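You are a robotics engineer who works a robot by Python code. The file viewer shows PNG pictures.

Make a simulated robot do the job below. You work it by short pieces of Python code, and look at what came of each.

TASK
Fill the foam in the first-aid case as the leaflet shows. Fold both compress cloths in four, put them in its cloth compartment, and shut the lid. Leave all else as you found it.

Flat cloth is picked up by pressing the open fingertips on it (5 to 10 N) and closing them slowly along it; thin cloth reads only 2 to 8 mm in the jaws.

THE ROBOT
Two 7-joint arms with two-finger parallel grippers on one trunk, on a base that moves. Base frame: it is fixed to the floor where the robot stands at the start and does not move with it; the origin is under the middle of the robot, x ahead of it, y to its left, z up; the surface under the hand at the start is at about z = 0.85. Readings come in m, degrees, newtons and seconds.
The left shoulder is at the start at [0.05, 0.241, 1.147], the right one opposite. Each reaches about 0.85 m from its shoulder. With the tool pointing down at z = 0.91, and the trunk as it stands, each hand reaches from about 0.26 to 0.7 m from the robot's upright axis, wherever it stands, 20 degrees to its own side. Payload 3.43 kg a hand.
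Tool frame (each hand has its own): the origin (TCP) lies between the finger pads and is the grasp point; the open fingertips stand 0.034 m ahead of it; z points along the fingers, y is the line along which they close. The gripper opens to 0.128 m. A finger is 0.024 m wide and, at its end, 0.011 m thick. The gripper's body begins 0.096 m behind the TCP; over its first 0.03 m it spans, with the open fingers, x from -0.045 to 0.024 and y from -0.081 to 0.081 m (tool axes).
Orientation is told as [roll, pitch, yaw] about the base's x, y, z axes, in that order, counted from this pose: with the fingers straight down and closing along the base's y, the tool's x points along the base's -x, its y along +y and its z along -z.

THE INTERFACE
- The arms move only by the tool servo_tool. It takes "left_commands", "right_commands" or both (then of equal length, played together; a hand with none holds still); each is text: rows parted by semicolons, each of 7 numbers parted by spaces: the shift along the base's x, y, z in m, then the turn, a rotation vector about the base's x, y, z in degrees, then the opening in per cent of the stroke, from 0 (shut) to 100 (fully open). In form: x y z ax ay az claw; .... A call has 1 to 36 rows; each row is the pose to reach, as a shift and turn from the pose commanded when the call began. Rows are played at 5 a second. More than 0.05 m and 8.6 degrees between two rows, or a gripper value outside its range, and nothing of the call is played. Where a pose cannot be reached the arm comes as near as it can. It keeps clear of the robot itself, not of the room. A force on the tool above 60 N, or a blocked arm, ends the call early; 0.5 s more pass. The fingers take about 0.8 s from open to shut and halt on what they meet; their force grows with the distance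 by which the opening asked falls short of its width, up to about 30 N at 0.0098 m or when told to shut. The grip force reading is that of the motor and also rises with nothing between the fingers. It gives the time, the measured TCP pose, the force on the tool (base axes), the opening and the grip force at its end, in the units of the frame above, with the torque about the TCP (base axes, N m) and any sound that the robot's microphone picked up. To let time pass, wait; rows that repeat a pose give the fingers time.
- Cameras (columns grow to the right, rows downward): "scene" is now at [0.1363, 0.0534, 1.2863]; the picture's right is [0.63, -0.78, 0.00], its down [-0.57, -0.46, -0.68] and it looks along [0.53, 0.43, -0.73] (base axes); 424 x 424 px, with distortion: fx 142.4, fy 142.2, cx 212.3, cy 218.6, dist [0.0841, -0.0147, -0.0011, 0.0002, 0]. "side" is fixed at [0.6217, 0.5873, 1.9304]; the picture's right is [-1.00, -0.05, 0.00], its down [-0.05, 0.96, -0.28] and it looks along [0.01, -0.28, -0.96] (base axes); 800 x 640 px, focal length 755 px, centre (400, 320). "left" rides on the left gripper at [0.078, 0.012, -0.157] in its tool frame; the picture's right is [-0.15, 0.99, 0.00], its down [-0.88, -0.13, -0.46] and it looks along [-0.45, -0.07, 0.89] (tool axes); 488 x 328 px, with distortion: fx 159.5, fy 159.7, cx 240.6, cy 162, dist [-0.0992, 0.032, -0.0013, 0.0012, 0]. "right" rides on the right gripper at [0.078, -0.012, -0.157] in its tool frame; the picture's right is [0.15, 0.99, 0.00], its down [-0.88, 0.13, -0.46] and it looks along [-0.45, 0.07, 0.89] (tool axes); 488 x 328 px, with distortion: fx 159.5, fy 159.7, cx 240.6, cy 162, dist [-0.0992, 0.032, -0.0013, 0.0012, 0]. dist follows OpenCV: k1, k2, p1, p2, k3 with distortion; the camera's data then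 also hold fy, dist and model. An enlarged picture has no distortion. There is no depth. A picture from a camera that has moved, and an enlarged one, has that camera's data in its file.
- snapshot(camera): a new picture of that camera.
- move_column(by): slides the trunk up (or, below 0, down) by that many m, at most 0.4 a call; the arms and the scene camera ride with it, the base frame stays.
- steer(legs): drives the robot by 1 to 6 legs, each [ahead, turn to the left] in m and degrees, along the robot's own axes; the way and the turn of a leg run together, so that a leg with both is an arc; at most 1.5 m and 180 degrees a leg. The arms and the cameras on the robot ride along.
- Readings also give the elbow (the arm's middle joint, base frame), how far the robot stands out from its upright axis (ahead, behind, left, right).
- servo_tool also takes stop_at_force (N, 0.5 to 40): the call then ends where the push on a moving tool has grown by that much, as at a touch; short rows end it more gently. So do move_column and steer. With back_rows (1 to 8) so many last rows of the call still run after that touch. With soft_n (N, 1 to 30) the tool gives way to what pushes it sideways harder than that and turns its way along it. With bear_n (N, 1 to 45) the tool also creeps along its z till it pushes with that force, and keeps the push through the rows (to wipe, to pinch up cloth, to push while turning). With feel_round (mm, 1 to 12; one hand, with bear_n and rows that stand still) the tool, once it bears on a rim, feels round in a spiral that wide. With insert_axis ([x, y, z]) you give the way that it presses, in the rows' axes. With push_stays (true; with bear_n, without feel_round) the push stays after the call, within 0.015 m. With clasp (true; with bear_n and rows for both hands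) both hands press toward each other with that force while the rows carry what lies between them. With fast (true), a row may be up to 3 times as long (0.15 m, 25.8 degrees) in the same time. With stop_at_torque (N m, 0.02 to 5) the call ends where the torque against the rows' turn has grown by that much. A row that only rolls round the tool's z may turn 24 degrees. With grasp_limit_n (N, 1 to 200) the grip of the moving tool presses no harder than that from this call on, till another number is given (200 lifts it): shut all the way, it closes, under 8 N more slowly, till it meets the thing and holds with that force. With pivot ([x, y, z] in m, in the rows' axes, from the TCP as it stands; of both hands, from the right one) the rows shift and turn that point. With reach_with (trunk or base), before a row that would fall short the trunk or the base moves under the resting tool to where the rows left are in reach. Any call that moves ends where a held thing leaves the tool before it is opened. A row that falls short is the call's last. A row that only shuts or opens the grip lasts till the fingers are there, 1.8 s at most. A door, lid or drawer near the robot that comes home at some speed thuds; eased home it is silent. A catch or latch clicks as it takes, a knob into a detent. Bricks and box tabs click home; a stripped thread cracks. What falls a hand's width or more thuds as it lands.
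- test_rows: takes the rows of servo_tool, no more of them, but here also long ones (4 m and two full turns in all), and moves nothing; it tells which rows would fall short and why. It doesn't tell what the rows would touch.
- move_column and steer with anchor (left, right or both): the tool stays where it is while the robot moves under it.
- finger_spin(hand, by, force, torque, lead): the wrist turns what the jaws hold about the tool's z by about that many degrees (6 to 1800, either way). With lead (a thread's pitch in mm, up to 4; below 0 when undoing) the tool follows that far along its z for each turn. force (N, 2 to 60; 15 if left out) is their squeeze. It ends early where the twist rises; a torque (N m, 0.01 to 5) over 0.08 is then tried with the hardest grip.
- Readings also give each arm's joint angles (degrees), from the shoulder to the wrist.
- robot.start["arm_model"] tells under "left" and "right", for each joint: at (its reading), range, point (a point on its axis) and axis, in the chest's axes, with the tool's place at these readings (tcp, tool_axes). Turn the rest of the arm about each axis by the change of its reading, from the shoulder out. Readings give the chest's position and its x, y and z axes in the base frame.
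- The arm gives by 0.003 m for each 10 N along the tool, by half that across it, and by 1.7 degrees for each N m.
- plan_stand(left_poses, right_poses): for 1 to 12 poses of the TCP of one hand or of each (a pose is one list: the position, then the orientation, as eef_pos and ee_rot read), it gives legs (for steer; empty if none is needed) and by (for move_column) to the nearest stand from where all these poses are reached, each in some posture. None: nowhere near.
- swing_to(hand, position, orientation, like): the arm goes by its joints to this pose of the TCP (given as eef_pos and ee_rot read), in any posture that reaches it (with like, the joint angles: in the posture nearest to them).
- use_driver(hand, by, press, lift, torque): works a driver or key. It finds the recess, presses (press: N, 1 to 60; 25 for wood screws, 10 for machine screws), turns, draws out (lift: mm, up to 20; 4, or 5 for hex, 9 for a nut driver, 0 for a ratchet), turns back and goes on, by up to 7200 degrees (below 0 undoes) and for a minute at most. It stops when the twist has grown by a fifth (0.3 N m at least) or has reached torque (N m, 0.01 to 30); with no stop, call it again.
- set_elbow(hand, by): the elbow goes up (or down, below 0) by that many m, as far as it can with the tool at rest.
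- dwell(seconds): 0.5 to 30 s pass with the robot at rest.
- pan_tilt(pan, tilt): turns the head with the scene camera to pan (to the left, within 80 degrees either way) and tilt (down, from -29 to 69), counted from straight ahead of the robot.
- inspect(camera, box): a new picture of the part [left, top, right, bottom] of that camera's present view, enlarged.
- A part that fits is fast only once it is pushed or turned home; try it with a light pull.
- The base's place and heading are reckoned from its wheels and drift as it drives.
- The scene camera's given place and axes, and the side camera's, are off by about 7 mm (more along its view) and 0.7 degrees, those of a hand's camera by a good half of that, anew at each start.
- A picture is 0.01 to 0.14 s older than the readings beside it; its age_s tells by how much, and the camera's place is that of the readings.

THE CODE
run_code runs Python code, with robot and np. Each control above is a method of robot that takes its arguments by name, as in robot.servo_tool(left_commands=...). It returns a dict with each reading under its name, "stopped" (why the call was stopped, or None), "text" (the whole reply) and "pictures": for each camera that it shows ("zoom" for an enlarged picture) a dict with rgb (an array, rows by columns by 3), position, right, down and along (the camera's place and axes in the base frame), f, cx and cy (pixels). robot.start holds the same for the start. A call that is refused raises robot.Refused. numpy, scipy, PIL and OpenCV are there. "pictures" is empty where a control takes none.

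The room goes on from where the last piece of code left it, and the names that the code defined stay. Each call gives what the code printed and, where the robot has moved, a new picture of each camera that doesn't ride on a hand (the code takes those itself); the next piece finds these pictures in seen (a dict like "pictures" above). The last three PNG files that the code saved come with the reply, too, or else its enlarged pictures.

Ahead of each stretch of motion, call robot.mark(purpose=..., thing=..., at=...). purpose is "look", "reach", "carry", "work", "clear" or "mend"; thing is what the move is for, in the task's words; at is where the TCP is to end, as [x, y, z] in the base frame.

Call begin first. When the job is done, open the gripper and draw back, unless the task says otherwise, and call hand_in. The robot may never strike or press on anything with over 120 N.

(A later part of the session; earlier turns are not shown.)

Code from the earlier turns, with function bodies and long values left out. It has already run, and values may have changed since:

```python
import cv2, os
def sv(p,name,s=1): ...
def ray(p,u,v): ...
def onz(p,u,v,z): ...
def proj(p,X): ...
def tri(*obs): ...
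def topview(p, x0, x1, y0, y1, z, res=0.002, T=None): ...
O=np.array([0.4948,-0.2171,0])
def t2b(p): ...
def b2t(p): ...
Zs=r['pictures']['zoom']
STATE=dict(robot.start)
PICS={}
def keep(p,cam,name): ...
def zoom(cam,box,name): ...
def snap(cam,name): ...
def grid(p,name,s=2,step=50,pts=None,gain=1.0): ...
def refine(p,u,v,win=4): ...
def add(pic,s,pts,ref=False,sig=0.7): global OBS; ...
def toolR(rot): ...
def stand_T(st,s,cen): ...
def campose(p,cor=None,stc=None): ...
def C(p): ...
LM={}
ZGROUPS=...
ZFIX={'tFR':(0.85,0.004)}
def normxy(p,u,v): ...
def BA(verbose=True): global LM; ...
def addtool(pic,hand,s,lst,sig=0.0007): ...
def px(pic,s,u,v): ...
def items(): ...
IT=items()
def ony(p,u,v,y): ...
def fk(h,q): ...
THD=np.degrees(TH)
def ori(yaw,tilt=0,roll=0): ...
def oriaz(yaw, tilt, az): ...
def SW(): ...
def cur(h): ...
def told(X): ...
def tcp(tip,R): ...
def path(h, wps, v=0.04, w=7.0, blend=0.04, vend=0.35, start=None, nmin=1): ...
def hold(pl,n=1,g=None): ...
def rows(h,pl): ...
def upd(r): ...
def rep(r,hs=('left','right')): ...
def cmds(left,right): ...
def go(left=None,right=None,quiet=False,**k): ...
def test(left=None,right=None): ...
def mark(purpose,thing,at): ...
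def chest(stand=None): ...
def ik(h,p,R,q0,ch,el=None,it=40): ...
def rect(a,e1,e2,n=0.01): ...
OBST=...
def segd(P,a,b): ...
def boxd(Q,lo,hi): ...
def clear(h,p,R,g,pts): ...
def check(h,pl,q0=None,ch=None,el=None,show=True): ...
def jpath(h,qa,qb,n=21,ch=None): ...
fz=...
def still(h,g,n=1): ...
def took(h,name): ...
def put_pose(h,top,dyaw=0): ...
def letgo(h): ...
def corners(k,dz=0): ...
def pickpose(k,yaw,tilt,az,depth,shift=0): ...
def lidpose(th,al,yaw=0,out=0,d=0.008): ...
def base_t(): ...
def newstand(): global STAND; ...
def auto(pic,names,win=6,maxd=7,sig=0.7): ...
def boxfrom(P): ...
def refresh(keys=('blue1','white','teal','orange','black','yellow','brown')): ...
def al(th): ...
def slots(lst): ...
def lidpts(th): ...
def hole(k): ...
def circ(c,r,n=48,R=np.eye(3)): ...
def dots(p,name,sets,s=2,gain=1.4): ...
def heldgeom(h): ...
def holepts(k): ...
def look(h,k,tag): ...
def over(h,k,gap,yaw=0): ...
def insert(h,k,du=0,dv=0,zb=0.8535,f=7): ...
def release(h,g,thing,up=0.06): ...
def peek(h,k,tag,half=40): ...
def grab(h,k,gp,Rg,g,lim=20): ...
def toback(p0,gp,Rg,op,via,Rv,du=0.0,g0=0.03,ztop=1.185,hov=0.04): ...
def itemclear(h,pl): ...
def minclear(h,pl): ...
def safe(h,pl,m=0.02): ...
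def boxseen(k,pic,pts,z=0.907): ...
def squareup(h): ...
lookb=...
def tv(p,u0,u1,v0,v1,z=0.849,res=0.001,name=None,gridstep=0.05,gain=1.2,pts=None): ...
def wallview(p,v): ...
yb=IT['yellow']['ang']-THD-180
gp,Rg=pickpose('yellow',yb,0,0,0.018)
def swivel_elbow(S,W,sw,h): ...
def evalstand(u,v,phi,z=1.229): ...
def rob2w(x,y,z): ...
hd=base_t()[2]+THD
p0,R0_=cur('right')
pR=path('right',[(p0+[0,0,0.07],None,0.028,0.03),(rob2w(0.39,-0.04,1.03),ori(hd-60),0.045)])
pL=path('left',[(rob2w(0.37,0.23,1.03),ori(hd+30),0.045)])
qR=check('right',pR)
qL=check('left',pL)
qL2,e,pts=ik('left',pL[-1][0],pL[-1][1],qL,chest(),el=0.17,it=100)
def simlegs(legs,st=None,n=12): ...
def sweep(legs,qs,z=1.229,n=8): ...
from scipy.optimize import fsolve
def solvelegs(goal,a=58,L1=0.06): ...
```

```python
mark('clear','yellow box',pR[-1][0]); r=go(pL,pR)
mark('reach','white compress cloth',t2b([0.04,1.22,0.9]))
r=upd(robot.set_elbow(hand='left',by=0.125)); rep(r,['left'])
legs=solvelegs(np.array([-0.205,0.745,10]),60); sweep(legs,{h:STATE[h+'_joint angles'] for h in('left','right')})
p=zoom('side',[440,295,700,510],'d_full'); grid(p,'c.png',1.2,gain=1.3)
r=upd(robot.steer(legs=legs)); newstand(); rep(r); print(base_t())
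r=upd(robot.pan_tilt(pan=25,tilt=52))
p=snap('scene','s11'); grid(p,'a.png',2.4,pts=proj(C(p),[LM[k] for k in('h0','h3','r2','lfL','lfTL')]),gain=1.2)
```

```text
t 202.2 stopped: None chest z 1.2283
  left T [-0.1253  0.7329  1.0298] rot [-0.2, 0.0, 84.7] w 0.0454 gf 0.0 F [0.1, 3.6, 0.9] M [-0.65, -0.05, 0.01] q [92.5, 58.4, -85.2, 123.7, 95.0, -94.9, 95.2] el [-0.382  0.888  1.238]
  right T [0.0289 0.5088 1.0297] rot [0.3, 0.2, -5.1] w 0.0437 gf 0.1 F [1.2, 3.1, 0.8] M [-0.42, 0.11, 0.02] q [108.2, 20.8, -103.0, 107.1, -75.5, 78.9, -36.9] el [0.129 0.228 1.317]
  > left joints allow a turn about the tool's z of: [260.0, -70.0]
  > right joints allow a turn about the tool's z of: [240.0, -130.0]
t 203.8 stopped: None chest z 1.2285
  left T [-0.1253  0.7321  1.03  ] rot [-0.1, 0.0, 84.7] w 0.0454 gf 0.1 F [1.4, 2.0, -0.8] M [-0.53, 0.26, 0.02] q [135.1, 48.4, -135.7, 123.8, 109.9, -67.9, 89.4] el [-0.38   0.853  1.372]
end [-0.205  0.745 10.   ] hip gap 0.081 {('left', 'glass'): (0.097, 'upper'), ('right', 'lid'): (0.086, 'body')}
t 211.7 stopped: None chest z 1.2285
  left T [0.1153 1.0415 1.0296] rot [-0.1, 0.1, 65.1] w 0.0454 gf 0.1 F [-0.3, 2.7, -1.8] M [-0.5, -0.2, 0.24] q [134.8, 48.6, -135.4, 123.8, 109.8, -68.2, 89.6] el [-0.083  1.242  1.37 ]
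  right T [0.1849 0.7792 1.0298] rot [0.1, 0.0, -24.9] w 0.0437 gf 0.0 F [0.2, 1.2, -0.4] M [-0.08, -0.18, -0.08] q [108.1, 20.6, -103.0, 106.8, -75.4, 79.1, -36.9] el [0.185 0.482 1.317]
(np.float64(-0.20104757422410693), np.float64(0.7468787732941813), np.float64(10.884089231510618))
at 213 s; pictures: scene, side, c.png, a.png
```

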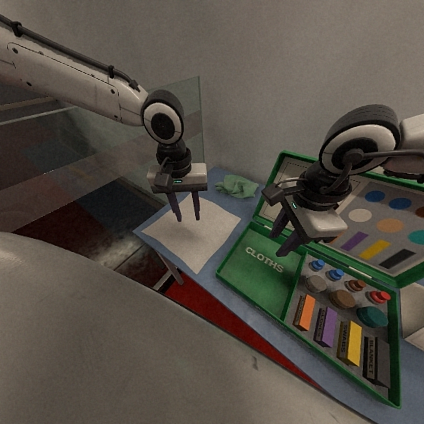

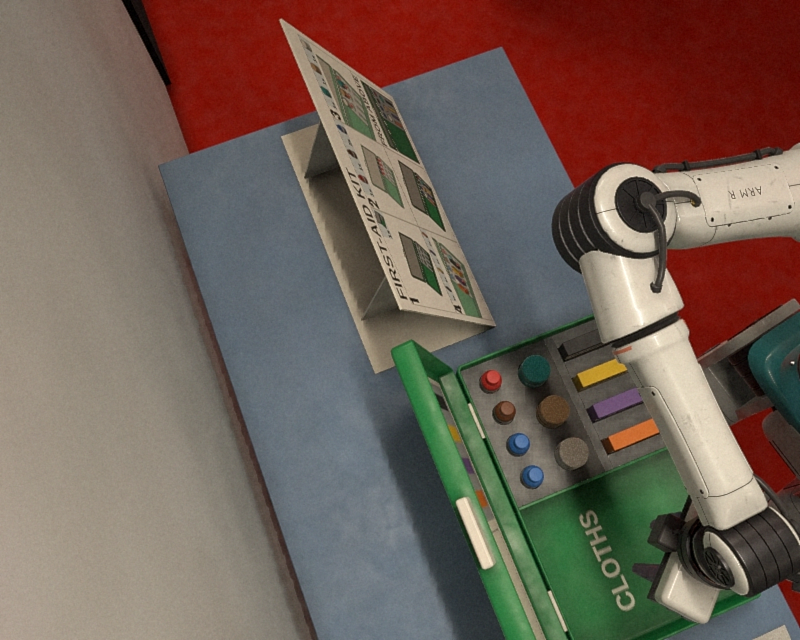

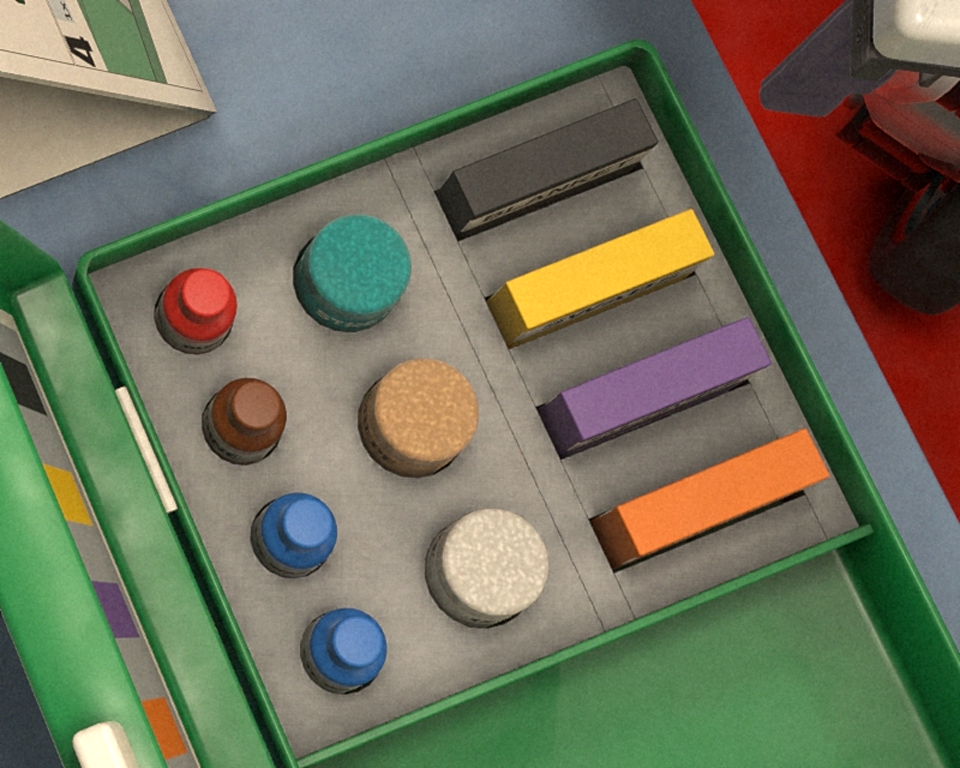

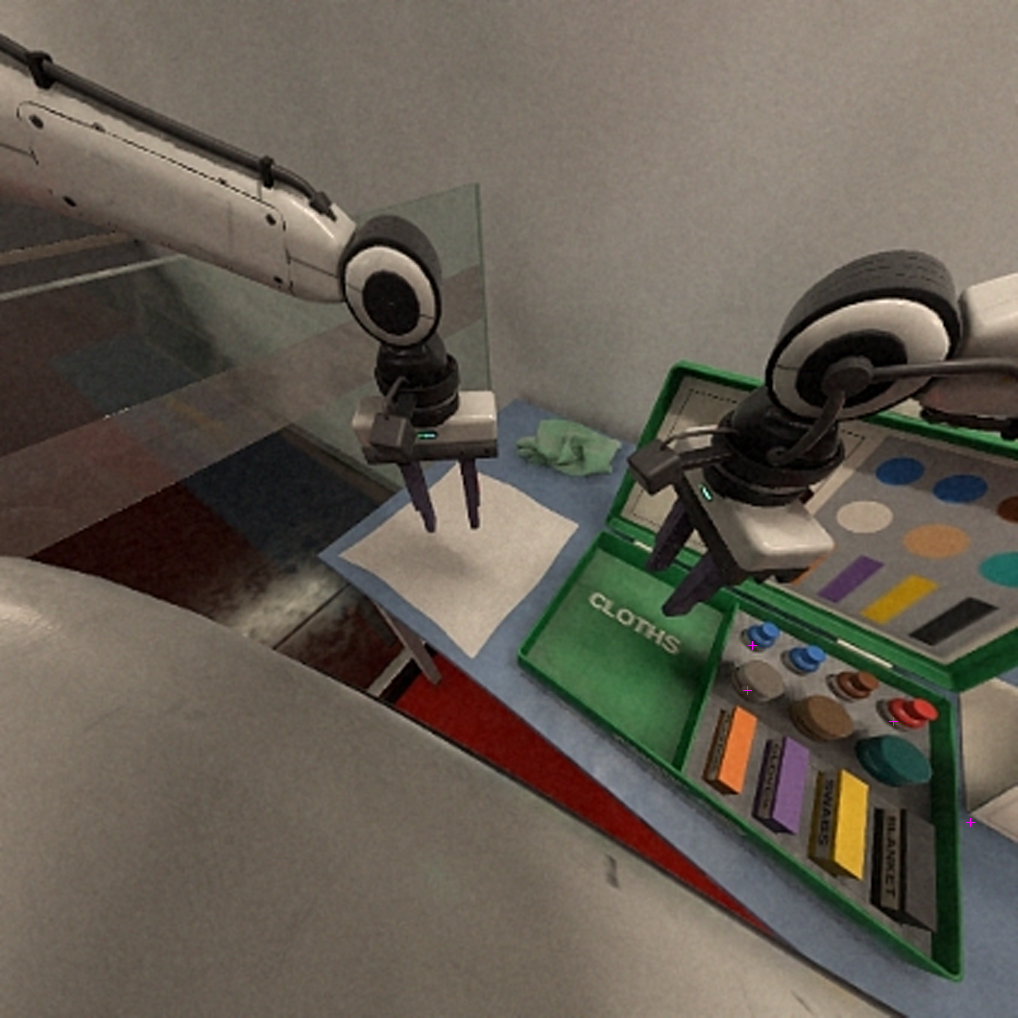

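```python
p=zoom('scene',[280,245,410,400],'s12'); grid(p,'a.png',2,gain=1.4)
p=zoom('scene',[200,160,271,231],'s13'); grid(p,'b.png',2.4,gain=1.5)
p=zoom('scene',[125,160,265,300],'s14'); tv(p,-0.05,0.65,0.8,1.4,res=0.0007,name='c.png',gain=1.4)
```

```text
at 213 s; pictures: a.png, b.png, c.png
```

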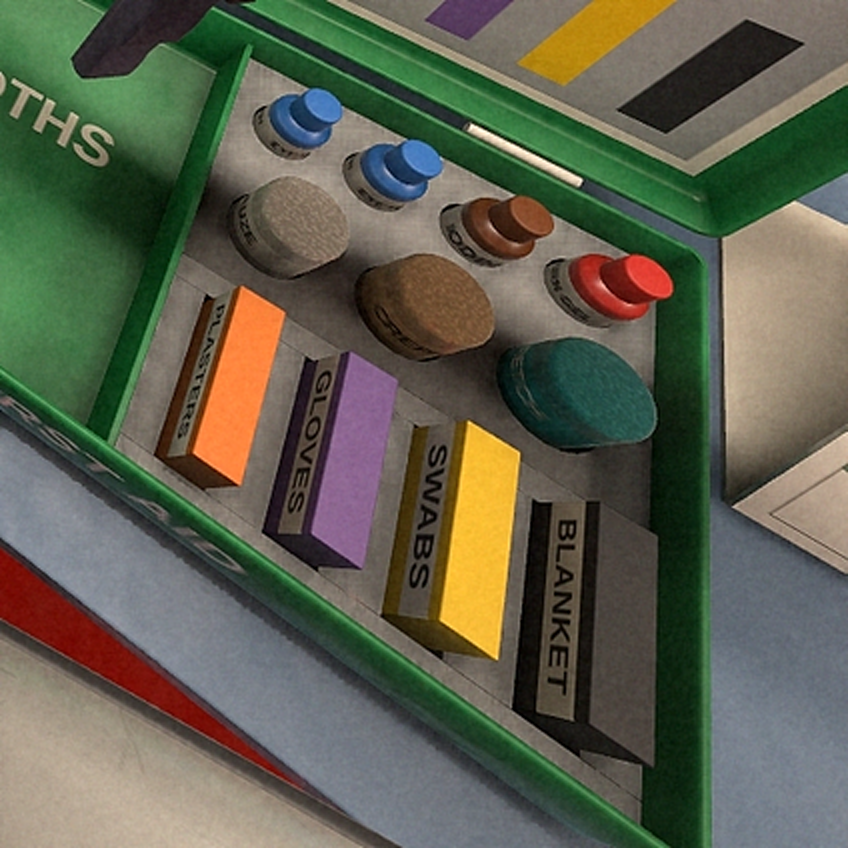

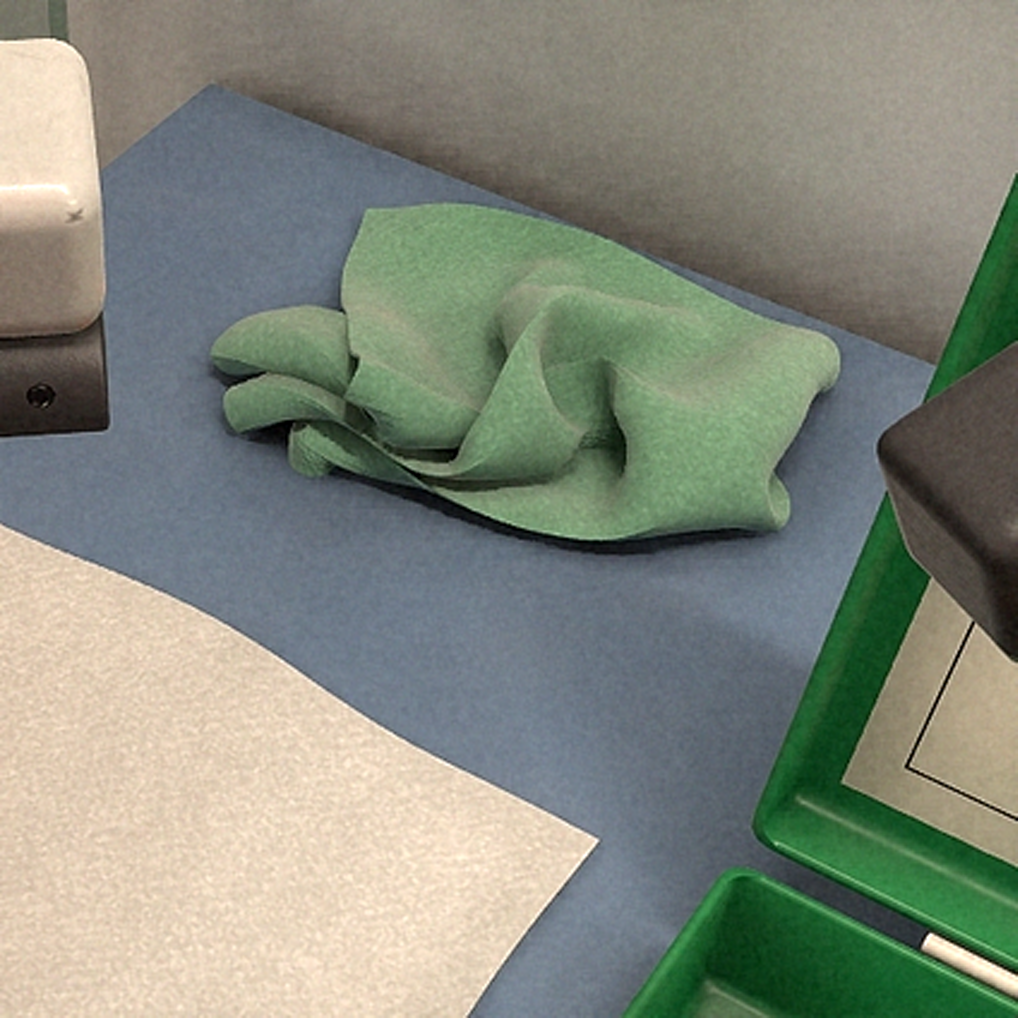

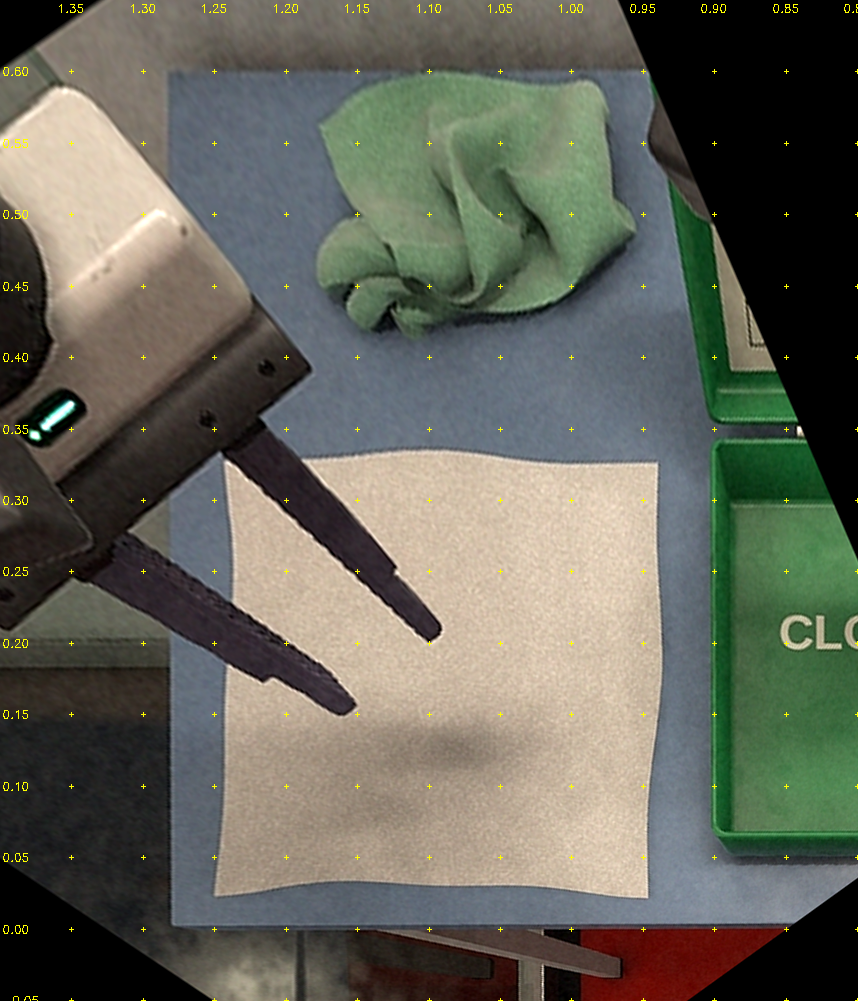

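```python
add('s12',2,dict(oBL=(241,286),oBR=(285,316),oFR=(239,485),oFL=(190,451),uBL=(349,352),uBR=(397,381),uFR=(363,568),uFL=(305,530),wBL=(467,420),wBR=(521,454),wFR=(499,659),wFL=(435,617),c3=(322,106),c2=(420,160),c1=(529,216),c0=(648,278),lfL=(733,503)),sig=1.0)
add('d_full',1.2,dict(oBR=(613,509),oFR=(808,429),oFL=(830,476),oBL=(637,558),uBR=(556,399),uFR=(750,320),uFL=(772,364),uBL=(580,444),wBR=(503,284),wFR=(692,210),wFL=(715,254),wBL=(527,330),c0=(207,291),c1=(255,405),c2=(307,519),c3=(353,637)),sig=1.2)
add('s9',2,dict(c3=(290,141),c2=(393,162),c1=(502,183),c0=(611,202),oBL=(161,339),oBR=(208,349),oFR=(121,514),oFL=(72,500)))
def addw(pic,name,Xt):
    u,v=proj(C(pic),t2b(Xt))[0]; u2,v2=refine(PICS[pic],u,v,5); add(pic,1,{name:(u2,v2)},sig=1.0)
ZGROUPS.append(['tFL','tBL']); ZFIX['tFL']=(0.848,0.001)
addw('s14','tFL',[0.003,1.28,0.849]); addw('s14','tBL',[0.6,1.283,0.849]); addw('s7','tFL',[-0.004,1.282,0.849]); addw('s7','tBL',[0.595,1.283,0.849])
BA(); print(base_t())
for k in['c0','c1','c2','c3','oBL','oFR','uBL','uFR','wBL','wFR','tFL','tBL']: print(k,b2t(LM[k]))
tv(PICS['s14'],-0.03,0.37,0.87,1.31,res=0.0005,name='a.png',gain=1.4)
for nm,h,uv,yaw in[('L',"left",(0.045,1.225),90),('L',"left",(0.045,1.225),-90),('R','right',(0.045,0.965),-90),('R','right',(0.045,0.965),90)]:
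    R=ori(THD+yaw); pl=path(h,[(t2b([*uv,0.96]),R,0.04),(t2b([*uv,0.884]),R,0.04)]); print(nm,yaw); check(h,pl); test(**{h:pl})
```

```text
rms 0.57 tool [-0.1  0.1  0.2 -0.   0.1  0.4 -0.3 -0.3  0.6  0.3  0.6 -0.4 -1.5 -0.1 -2.  -0.  -0.5 -0.4 -0.2  0.2]
  big s1 yFL [ 3.  -0.8]
  big l8 xiFL [-2.1 -1.9]
scene [ 0.1  -0.4   0.38] [-1.7  0.2  5.3]
side [ 0.29 -0.31 -0.26] [ 1.4 -5.2  5.3]
left [-0.02 -0.31 -0.04] [-2.8 -1.4  0.3]
right [-0.22 -0.01  0.14] [ 1.8 -1.  -5.7]
stand 1 [-0.3 -0.8] 0.37
stand 2 [ 0.8 -1.4] 0.35
stand 3 [-7.7 -4.1] 0.35
(np.float64(-0.2070887274529925), np.float64(0.7473303711196306), np.float64(10.751411743510008))
c0 [0.2522 0.5082 0.9199]
c1 [0.2527 0.5549 0.9188]
c2 [0.252  0.6019 0.9197]
c3 [0.2537 0.6481 0.9195]
oBL [0.1418 0.659  0.9127]
oFR [0.0619 0.6387 0.9136]
uBL [0.1428 0.6121 0.9122]
uFR [0.0632 0.5935 0.9162]
wBL [0.1433 0.5658 0.914 ]
wFR [0.0644 0.5468 0.9158]
tFL [-0.0035  1.2815  0.8482]
tBL [0.5915 1.2843 0.8482]
L 90
left 11 rows ikerr 0.0000 {'leaflet': (0.586, 'body', 0), 'wall': (0.437, 'body', 0), 'lid': (0.216, 'body', 0), 'glass': (-0.042, 'upper', 9)} q [ 123.   84. -146.  115.   82.  -67.  110.] elbow [-0.221  1.302  1.237] 
     qmin [ 123.   51. -146.  115.   82.  -82.   91.] qmax [ 139.   88. -137.  125.  109.  -67.  110.]
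every row is in reach
L -90
left 22 rows ikerr 0.0000 {'leaflet': (0.581, 'body', 0), 'wall': (0.436, 'body', 0), 'lid': (0.207, 'body', 0), 'glass': (-0.042, 'upper', 20)} q [ 123.   84. -146.  115.   82.  -67.  -70.] elbow [-0.221  1.302  1.237] 
     qmin [ 123.   50. -146.  115.   82.  -82.  -71.] qmax [ 137.   88. -136.  125.  109.  -67.   86.]
every row is in reach
R -90
right 10 rows ikerr 0.0000 {'leaflet': (0.225, 'upper', 0), 'wall': (0.371, 'body', 0), 'lid': (0.1, 'body', 0), 'glass': (0.245, 'cam', 7)} q [  93.  -22. -113.   82.  -84.   67.   23.] elbow [0.134 0.702 1.235] 
     qmin [  93.  -22. -113.   82.  -84.   67.  -32.] qmax [ 108.   18. -103.  106.  -76.   78.   23.]
right hand would fall short: row 7, 8, 9, 10 (row 7: the arm would meet the robot's body; short by 0.009 m and 1.0 degrees; the last pose is in reach with the trunk moved by -0.2 m; with reach_with the robot looks for a place from which the rows are in reach)
R 90
right 23 rows ikerr 0.0000 {'leaflet': (0.22, 'upper', 3), 'wall': (0.366, 'body', 0), 'lid': (0.095, 'body', 0), 'glass': (0.29, 'wrist', 20)} q [  87.  -20. -108.   82.  -91.   73. -157.] elbow [0.139 0.693 1.206] 
     qmin [  87.  -20. -108.   82.  -91.   73. -157.] qmax [108.  20. -99. 107. -76.  80. -39.]
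right hand would fall short: row 20, 21, 22, 23 (row 20: the arm would meet the other arm; short by 0.014 m and 6.0 degrees; the last pose is in reach with the trunk moved by -0.2 m; with reach_with the robot looks for a place from which the rows are in reach)
at 213 s; pictures: scene, side, a.png
```

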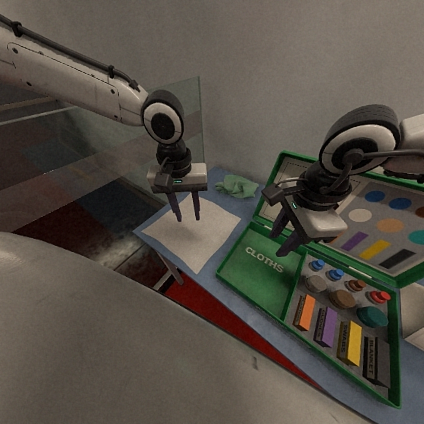

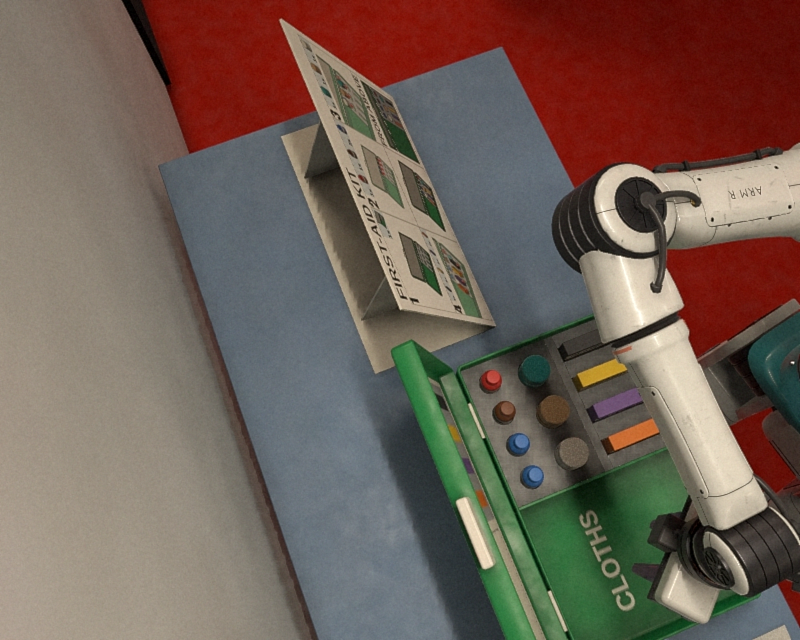

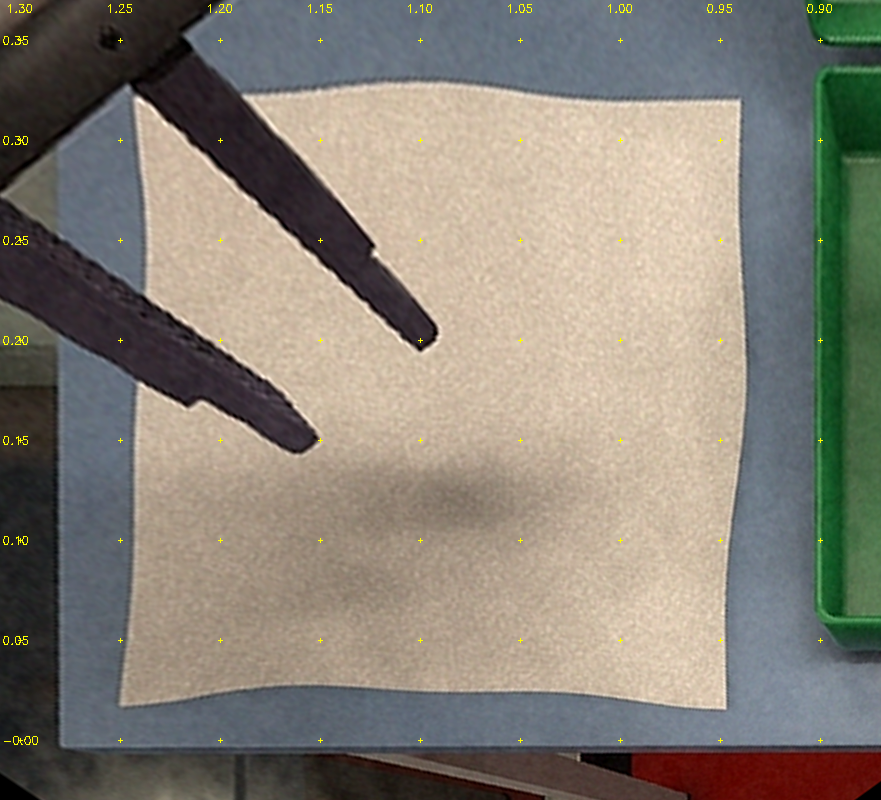

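```python
def emul(pl,stand):
    c,Rc=chest(stand); c0,Rc0=chest(); M=Rc0@Rc.T
    return [(c0+M@(p-c),M@R,g) for p,R,g in pl]
u0,v0,ph0=base_t()
def P(u,v,z,R): return tcp(t2b([u,v,z]),R)
for ph in(25,30,35):
    st=(u0,v0,ph,1.2285); chs=chest(st); print('PHI',ph)
    pls={}
    for h,vv,yaw in(('left',1.222,90),('right',0.968,-90)):
        R=ori(THD+yaw); R2=oriaz(THD+yaw,14 if h=='left' else 5,THD+10); p0,R0_=cur(h); c0,Rc0=chest(); M=chs[1]@Rc0.T
        start=(chs[0]+M@(p0-c0),M@R0_,0.04)
        a=path(h,[(P(0.045,vv,0.92,R),R,0.04),(P(0.045,vv,0.85,R),R,0.04)],start=start)
        b=path(h,[(P(0.17,vv,0.97,R),oriaz(THD+yaw,7,THD+10),0),(P(0.30,vv,0.86,R2),R2,0)],start=a[-1])
        q=check(h,a,None,chs); check(h,b,q,chs); pls[h]=(a,b)
    n=max(len(pls[h][0]) for h in pls)
    test(*[emul(hold(pls[h][0],n-len(pls[h][0]))+pls[h][1],st) for h in('left','right')])
```

```text
PHI 25
left 9 rows ikerr 0.0000 {'leaflet': (0.674, 'body', 0), 'wall': (0.506, 'body', 3), 'lid': (0.319, 'body', 0), 'glass': (0.009, 'fore', 8)} q [ 115.   51. -146.  105.   99.  -52.  109.] elbow [-0.188  1.279  1.302] 
     qmin [ 115.   49. -146.  105.   99.  -68.   91.] qmax [ 134.   53. -137.  123.  109.  -52.  109.]
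left 10 rows ikerr 0.0000 {'leaflet': (0.679, 'cam', 9), 'wall': (0.286, 'body', 9), 'lid': (0.222, 'cam', 9), 'glass': (0.013, 'fore', 0)} q [  96.   21. -129.   56.  114.  -50.   93.] elbow [-0.038  1.2    1.246] 
     qmin [  96.   21. -145.   56.  100.  -60.   93.] qmax [ 119.   50. -129.  104.  114.  -50.  108.]
right 11 rows ikerr 0.0000 {'leaflet': (0.235, 'upper', 0), 'wall': (0.33, 'upper', 0), 'lid': (0.117, 'body', 0), 'glass': (0.242, 'cam', 8)} q [  97.   -9. -116.   94.  -84.   63.   36.] elbow [0.185 0.739 1.257] 
     qmin [  97.   -9. -116.   94.  -84.   63.  -33.] qmax [ 108.   19. -103.  107.  -76.   78.   36.]
right 11 rows ikerr 0.0000 {'leaflet': (0.262, 'upper', 10), 'wall': (0.266, 'body', 10), 'lid': (0.025, 'body', 9), 'glass': (0.242, 'cam', 0)} q [  92.    2. -116.   62.  -80.   67.   -6.] elbow [0.218 0.688 1.233] 
     qmin [  92.   -8. -116.   62.  -84.   64.   -6.] qmax [ 107.    3. -110.   95.  -78.   72.   34.]
every row is in reach
PHI 30
left 8 rows ikerr 0.0000 {'leaflet': (0.703, 'body', 0), 'wall': (0.51, 'body', 7), 'lid': (0.345, 'cam', 7), 'glass': (0.018, 'fore', 7)} q [ 112.   42. -143.  100.  103.  -51.  106.] elbow [-0.188  1.267  1.304] 
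     qmin [ 112.   42. -143.  100.  103.  -67.   91.] qmax [ 134.   48. -136.  122.  109.  -51.  106.]
left 10 rows ikerr 0.0000 {'leaflet': (0.679, 'cam', 9), 'wall': (0.286, 'body', 9), 'lid': (0.222, 'cam', 9), 'glass': (0.022, 'fore', 0)} q [  92.   12. -126.   45.  117.  -53.   88.] elbow [-0.043  1.177  1.229] 
     qmin [  92.   12. -142.   45.  104.  -61.   88.] qmax [ 116.   41. -126.   99.  117.  -52.  105.]
right 12 rows ikerr 0.0000 {'leaflet': (0.253, 'upper', 0), 'wall': (0.318, 'upper', 0), 'lid': (0.137, 'body', 0), 'glass': (0.242, 'cam', 9)} q [  98.   -4. -117.   99.  -86.   62.   40.] elbow [0.201 0.753 1.26 ] 
     qmin [  98.   -4. -117.   99.  -86.   62.  -33.] qmax [ 108.   20. -103.  107.  -76.   78.   40.]
right 11 rows ikerr 0.0000 {'leaflet': (0.256, 'upper', 10), 'wall': (0.266, 'body', 10), 'lid': (0.025, 'body', 9), 'glass': (0.242, 'cam', 0)} q [  94.   10. -117.   70.  -81.   66.   -1.] elbow [0.241 0.688 1.243] 
     qmin [  94.   -3. -117.   70.  -85.   63.   -1.] qmax [ 109.   10. -112.   99.  -79.   71.   39.]
every row is in reach
PHI 35
left 7 rows ikerr 0.0000 {'leaflet': (0.718, 'cam', 6), 'wall': (0.51, 'body', 4), 'lid': (0.345, 'cam', 6), 'glass': (0.026, 'fore', 6)} q [ 109.   35. -140.   95.  106.  -52.  102.] elbow [-0.193  1.254  1.301] 
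     qmin [ 109.   35. -140.   95.  106.  -67.   91.] qmax [ 133.   47. -136.  121.  110.  -52.  102.]
left 10 rows ikerr 0.0000 {'leaflet': (0.679, 'cam', 9), 'wall': (0.286, 'body', 9), 'lid': (0.222, 'cam', 9), 'glass': (0.029, 'fore', 0)} q [  88.    1. -123.   30.  119.  -58.   80.] elbow [-0.045  1.143  1.206] 
     qmin [  88.    1. -138.   30.  108.  -62.   80.] qmax [ 113.   34. -123.   93.  119.  -53.  102.]
right 13 rows ikerr 0.0000 {'leaflet': (0.274, 'upper', 0), 'wall': (0.309, 'upper', 0), 'lid': (0.126, 'upper', 12), 'glass': (0.242, 'cam', 10)} q [  98.    1. -118.  103.  -88.   61.   45.] elbow [0.217 0.767 1.263] 
     qmin [  98.    1. -118.  103.  -88.   61.  -33.] qmax [ 108.   20. -103.  108.  -76.   79.   45.]
right 11 rows ikerr 0.0000 {'leaflet': (0.254, 'upper', 10), 'wall': (0.266, 'body', 10), 'lid': (0.025, 'body', 9), 'glass': (0.242, 'cam', 0)} q [  96.   17. -119.   77.  -83.   64.    3.] elbow [0.261 0.69  1.251] 
     qmin [  96.    2. -119.   77.  -87.   62.    3.] qmax [ 110.   17. -113.  104.  -80.   71.   43.]
every row is in reach
at 213 s; pictures: scene, side
```

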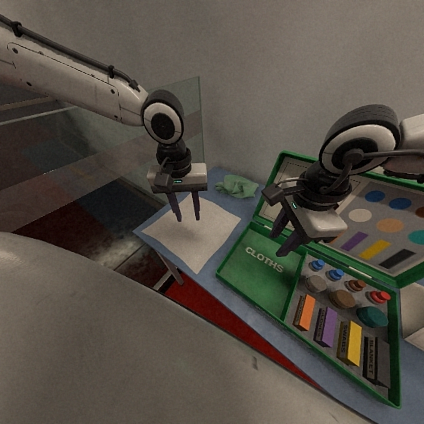

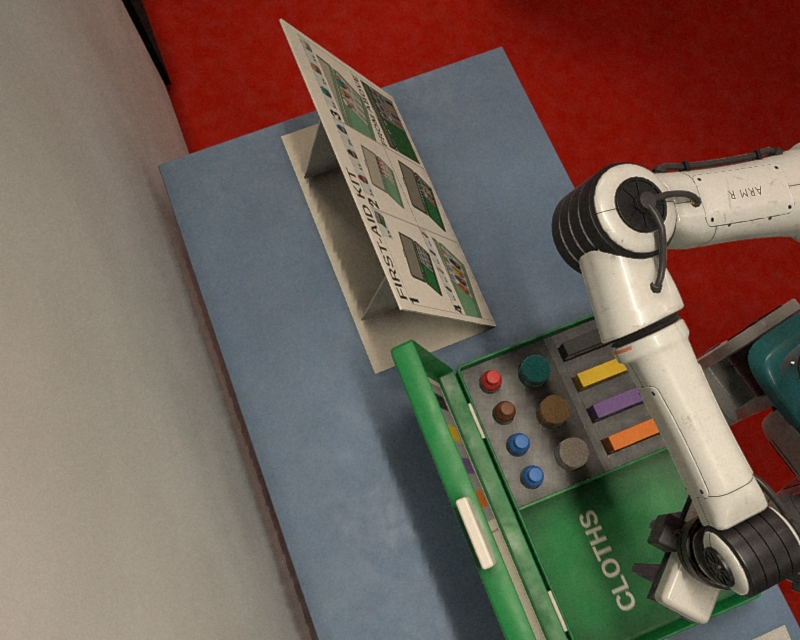

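```python
p=zoom('scene',[165,55,236,126],'s15'); 
ims=[]
for n,(u,v),h in[('S0',(55,70),10),('s3',(48.3,71.3),10),('s15',None,0)]:
    a=PICS[n]['rgb']
    if u is not None if False else n!='s15':
        x0,y0=int(u)-h,int(v)-h; ims.append(cv2.resize(np.clip(a[y0:y0+2*h,x0:x0+2*h]*1.4,0,255).astype(np.uint8),(424,424),interpolation=cv2.INTER_CUBIC)); print(n,x0,y0)
    else: ims.append(np.clip(a*1.4,0,255).astype(np.uint8))
    if n=='s3': break
ims.append(np.clip(PICS['s15']['rgb']*1.4,0,255).astype(np.uint8)); ims.append(np.clip(PICS['s7']['rgb']*1.4,0,255).astype(np.uint8))
sv(np.vstack([np.hstack(ims[:2]),np.hstack(ims[2:])]),'a.png')
```

```text
S0 45 60
s3 38 61
at 213 s; pictures: a.png
```

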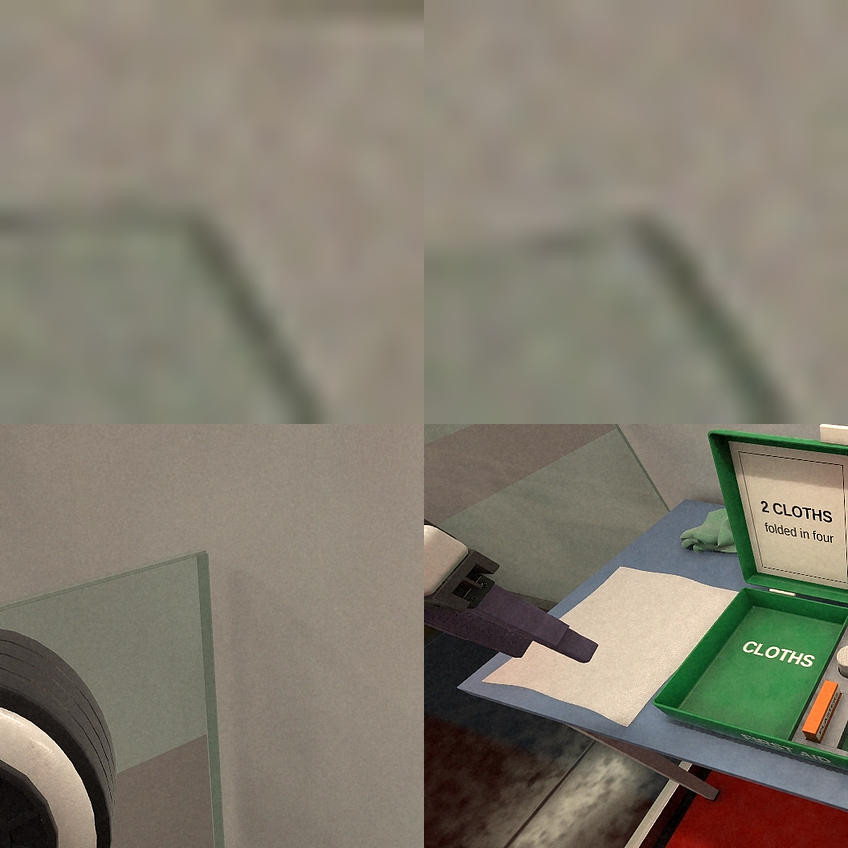

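```python
X,e=tri((C('S0'),45+203/21.2-.5,60+213/21.2-.5),(C('s3'),38+222/21.2-.5,61+216/21.2-.5),(C('s15'),206,551-424)); print(b2t(X),e)
Zs['cam']='scene'; Zs['stand']=0; PICS['Zs']=Zs
X,e=tri(px('Zs',2,299,71),(C('s15'),206,551-424)); print(b2t(X),e)
def onv(p,u,v,vv):
    o,d=ray(p,u,v); ot=b2t(o); dt=b2t(d+O); return ot+dt*(vv-ot[1])/dt[1]
for vv in(1.32,1.34): print(vv,onv(*px('s11',2.4,355,209),vv),onv(*px('s11',2.4,0,300),vv),onv(*px('s11',2.4,175,258),vv),onv(C('s8w'),0,80,vv))
```

```text
[0.5876 1.3567 1.2275] [0.0008, 0.0011, 0.0003]
[0.5975 1.3646 1.2256] [0.0004, 0.0004]
1.32 [0.2948 1.32   1.2424] [-0.0489  1.32    1.235 ] [0.078  1.32   1.2367] [0.3883 1.32   1.2329]
1.34 [0.3093 1.34   1.238 ] [-0.0478  1.34    1.2303] [0.084 1.34  1.232] [0.3992 1.34   1.23  ]
at 213 s; pictures: none, as the robot has not moved
```

```python
OBST['glass']=t2b(rect([-1.0,1.345,0.6],[1.6,0,0],[0,0,0.63],0.02))
sweep([[0,17.5]],{h:STATE[h+'_joint angles'] for h in('left','right')})
mark('reach','white compress cloth',t2b([0.043,1.228,0.884]))
r=upd(robot.steer(legs=[[0.0,17.5]])); newstand(); print(r['stopped'],base_t())
RL=ori(THD+90); RR=ori(THD-90); W0=0.036
pL=path('left',[(P(0.044,1.228,0.91,RL),RL,W0,0.03),(P(0.044,1.228,0.868,RL),RL,W0)])
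pR=path('right',[(P(0.05,0.95,0.96,RR),RR,W0,0.03),(P(0.043,0.967,0.92,RR),RR,W0,0.02),(P(0.043,0.967,0.868,RR),RR,W0)])
check('left',pL); check('right',pR); t=robot.test_rows(**cmds(pL,pR))['text']; print(t)
if 'every row' in t and minclear('left',pL)>0.03:
    r=go(pL,pR)
    def tips(h):
        p,R=cur(h); w=STATE[h+'_width']/2; return [b2t(p+R@np.array([a,b,0.034])) for a in(-.012,.012) for b in(-w,w)]
    def both(tag,half=45):
        ims=[]
        for h in('left','right'):
            p,R=cur(h); q=fz(h,tag+h,p+0.04*R[:,2],half); ims.append(cv2.resize(np.clip(q['rgb']*1.3,0,255).astype(np.uint8),None,fx=1.6,fy=1.6,interpolation=cv2.INTER_CUBIC))
        sv(np.vstack(ims),'b.png')
    both('w1')
    a=tv(PICS['w1left'],-0.02,0.12,1.16,1.3,res=0.0003,gridstep=0.02,pts=tips('left')); b=tv(PICS['w1right'],-0.02,0.12,0.9,1.04,res=0.0003,gridstep=0.02,pts=tips('right'))
    sv(np.hstack([a[:460,:460],b[:460,:460]]),'a.png')
```

```text
end [-0.207  0.747 28.251] hip gap 0.057 {('left', 'glass'): (0.111, 'upper'), ('right', 'lid'): (0.09, 'body')}
None (np.float64(-0.21251827985200883), np.float64(0.7416699859077978), np.float64(27.851411743510003))
left 8 rows ikerr 0.0000 {'leaflet': (0.692, 'body', 0), 'wall': (0.511, 'body', 5), 'lid': (0.34, 'body', 1), 'glass': (0.047, 'fore', 7)} q [ 116.   46. -144.  102.  103.  -54.  104.] elbow [-0.198  1.27   1.311] 
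     qmin [ 116.   46. -144.  102.  103.  -67.   91.] qmax [ 134.   49. -136.  122.  109.  -54.  104.]
right 13 rows ikerr 0.0000 {'leaflet': (0.246, 'upper', 0), 'wall': (0.326, 'upper', 0), 'lid': (0.131, 'body', 0), 'glass': (0.273, 'cam', 10)} q [ 100.   -6. -116.   98.  -83.   63.   38.] elbow [0.191 0.743 1.274] 
     qmin [ 100.   -6. -116.   98.  -83.   63.  -33.] qmax [ 109.   20. -103.  107.  -75.   79.   38.]
every row is in reach
t 217.6 stopped: None chest z 1.2286
  left T [0.0434 1.228  0.9024] rot [0.2, 0.0, 114.6] w 0.0365 gf 0.1 F [-1.3, 1.9, 0.6] M [-0.26, -0.3, 0.05] q [102.4, 54.4, -123.3, 101.5, 92.9, -66.1, 106.5] el [-0.225  1.286  1.26 ]
  right T [0.0425 0.9678 0.9016] rot [0.1, 0.0, -65.5] w 0.037 gf 0.1 F [-1.2, 1.1, 3.0] M [-0.1, -0.28, -0.07] q [99.5, -5.9, -115.0, 97.6, -83.3, 63.3, 37.7] el [0.191 0.744 1.271]
  > left joints allow a turn about the tool's z of: [270.0, -60.0]
  > right joints allow a turn about the tool's z of: [140.0, -210.0]
at 218 s; pictures: scene, side, b.png, a.png
```

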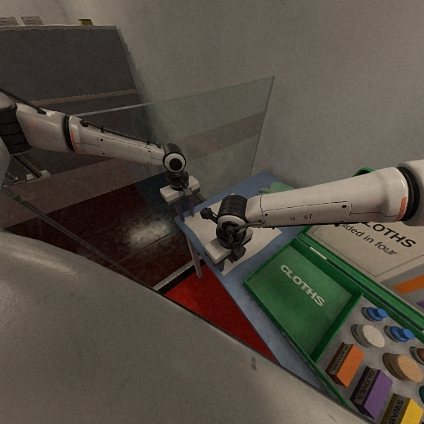

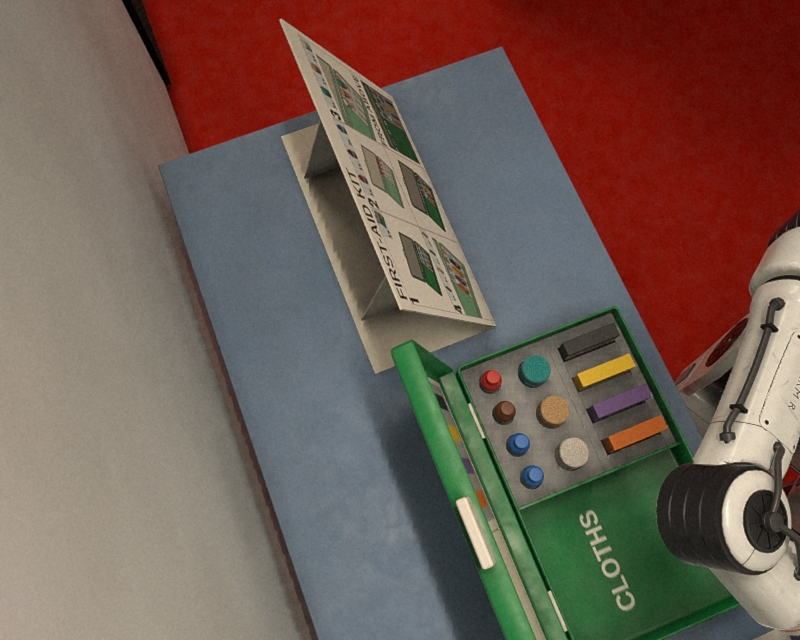

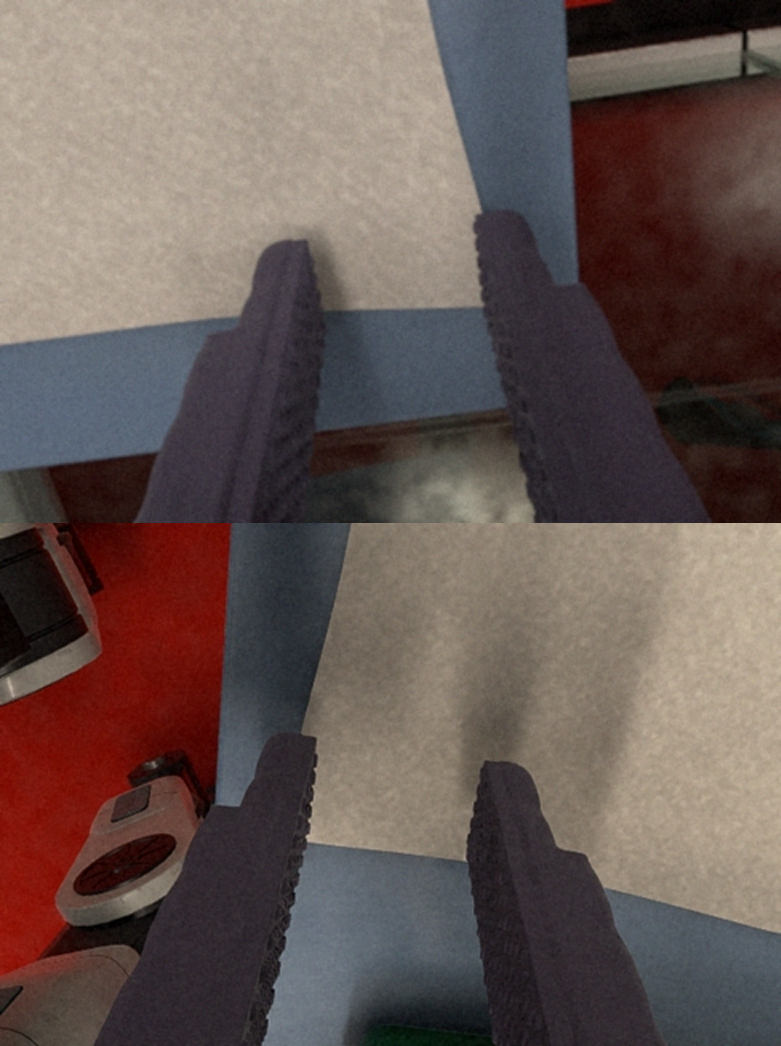

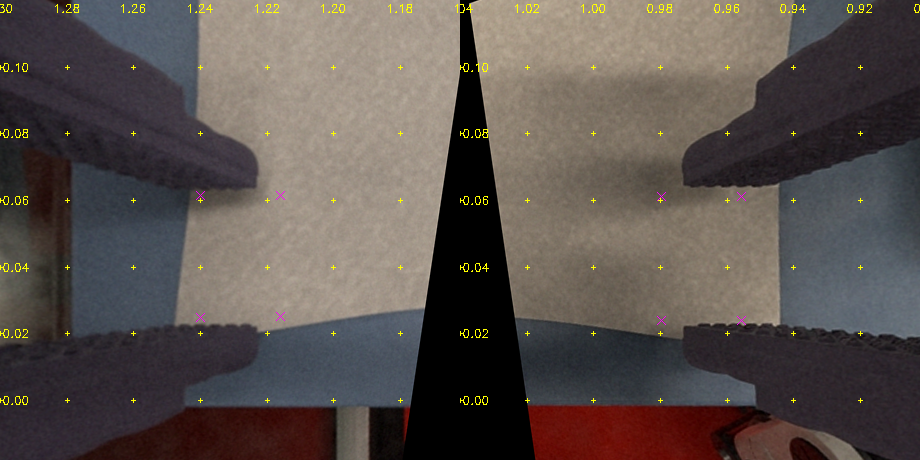

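```python
r=upd(robot.set_elbow(hand='left',by=0.045)); rep(r,['left'])
pL=path('left',[(P(0.047,1.225,0.8515,RL),RL,W0)],v=0.01); pR=path('right',[(P(0.046,0.966,0.8515,RR),RR,W0)],v=0.01)
check('left',pL)
r=go(pL,pR,stop_at_force=8); both('w2')
p=zoom('scene',[0,60,130,190],'s16'); grid(p,'a.png',2,gain=1.6)
```

```text
t 218.7 stopped: None chest z 1.2284
  left T [0.0434 1.2282 0.9021] rot [0.1, 0.0, 114.5] w 0.0365 gf 0.2 F [-0.9, 2.3, 1.2] M [-0.3, 0.0, 0.07] q [114.1, 47.8, -140.8, 101.6, 101.5, -55.9, 105.0] el [-0.204  1.274  1.303]
left 4 rows ikerr 0.0000 {'leaflet': (0.72, 'cam', 3), 'wall': (0.508, 'body', 3), 'lid': (0.346, 'cam', 3), 'glass': (0.042, 'fore', 3)} q [ 112.   46. -141.  100.  101.  -54.  106.] elbow [-0.193  1.273  1.296] 
     qmin [ 112.   46. -141.  100.  101.  -56.  105.] qmax [ 114.   47. -141.  101.  101.  -54.  106.]
t 221.1 stopped: None chest z 1.2281
  left T [0.0475 1.2249 0.8859] rot [0.1, 0.0, 114.5] w 0.0365 gf 0.1 F [0.8, 2.7, -0.4] M [-0.44, 0.37, 0.14] q [106.9, 49.6, -133.4, 100.3, 96.6, -58.6, 106.7] el [-0.205  1.28   1.277]
  right T [0.0459 0.965  0.8855] rot [0.1, 0.0, -65.5] w 0.0359 gf 0.1 F [-0.2, 1.9, 4.6] M [-0.17, -0.13, -0.08] q [97.9, -5.8, -116.8, 97.2, -85.0, 61.8, 37.8] el [0.193 0.743 1.261]
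  > left joints allow a turn about the tool's z of: [280.0, -60.0]
  > right joints allow a turn about the tool's z of: [130.0, -210.0]
at 221 s; pictures: scene, side, b.png, a.png
```

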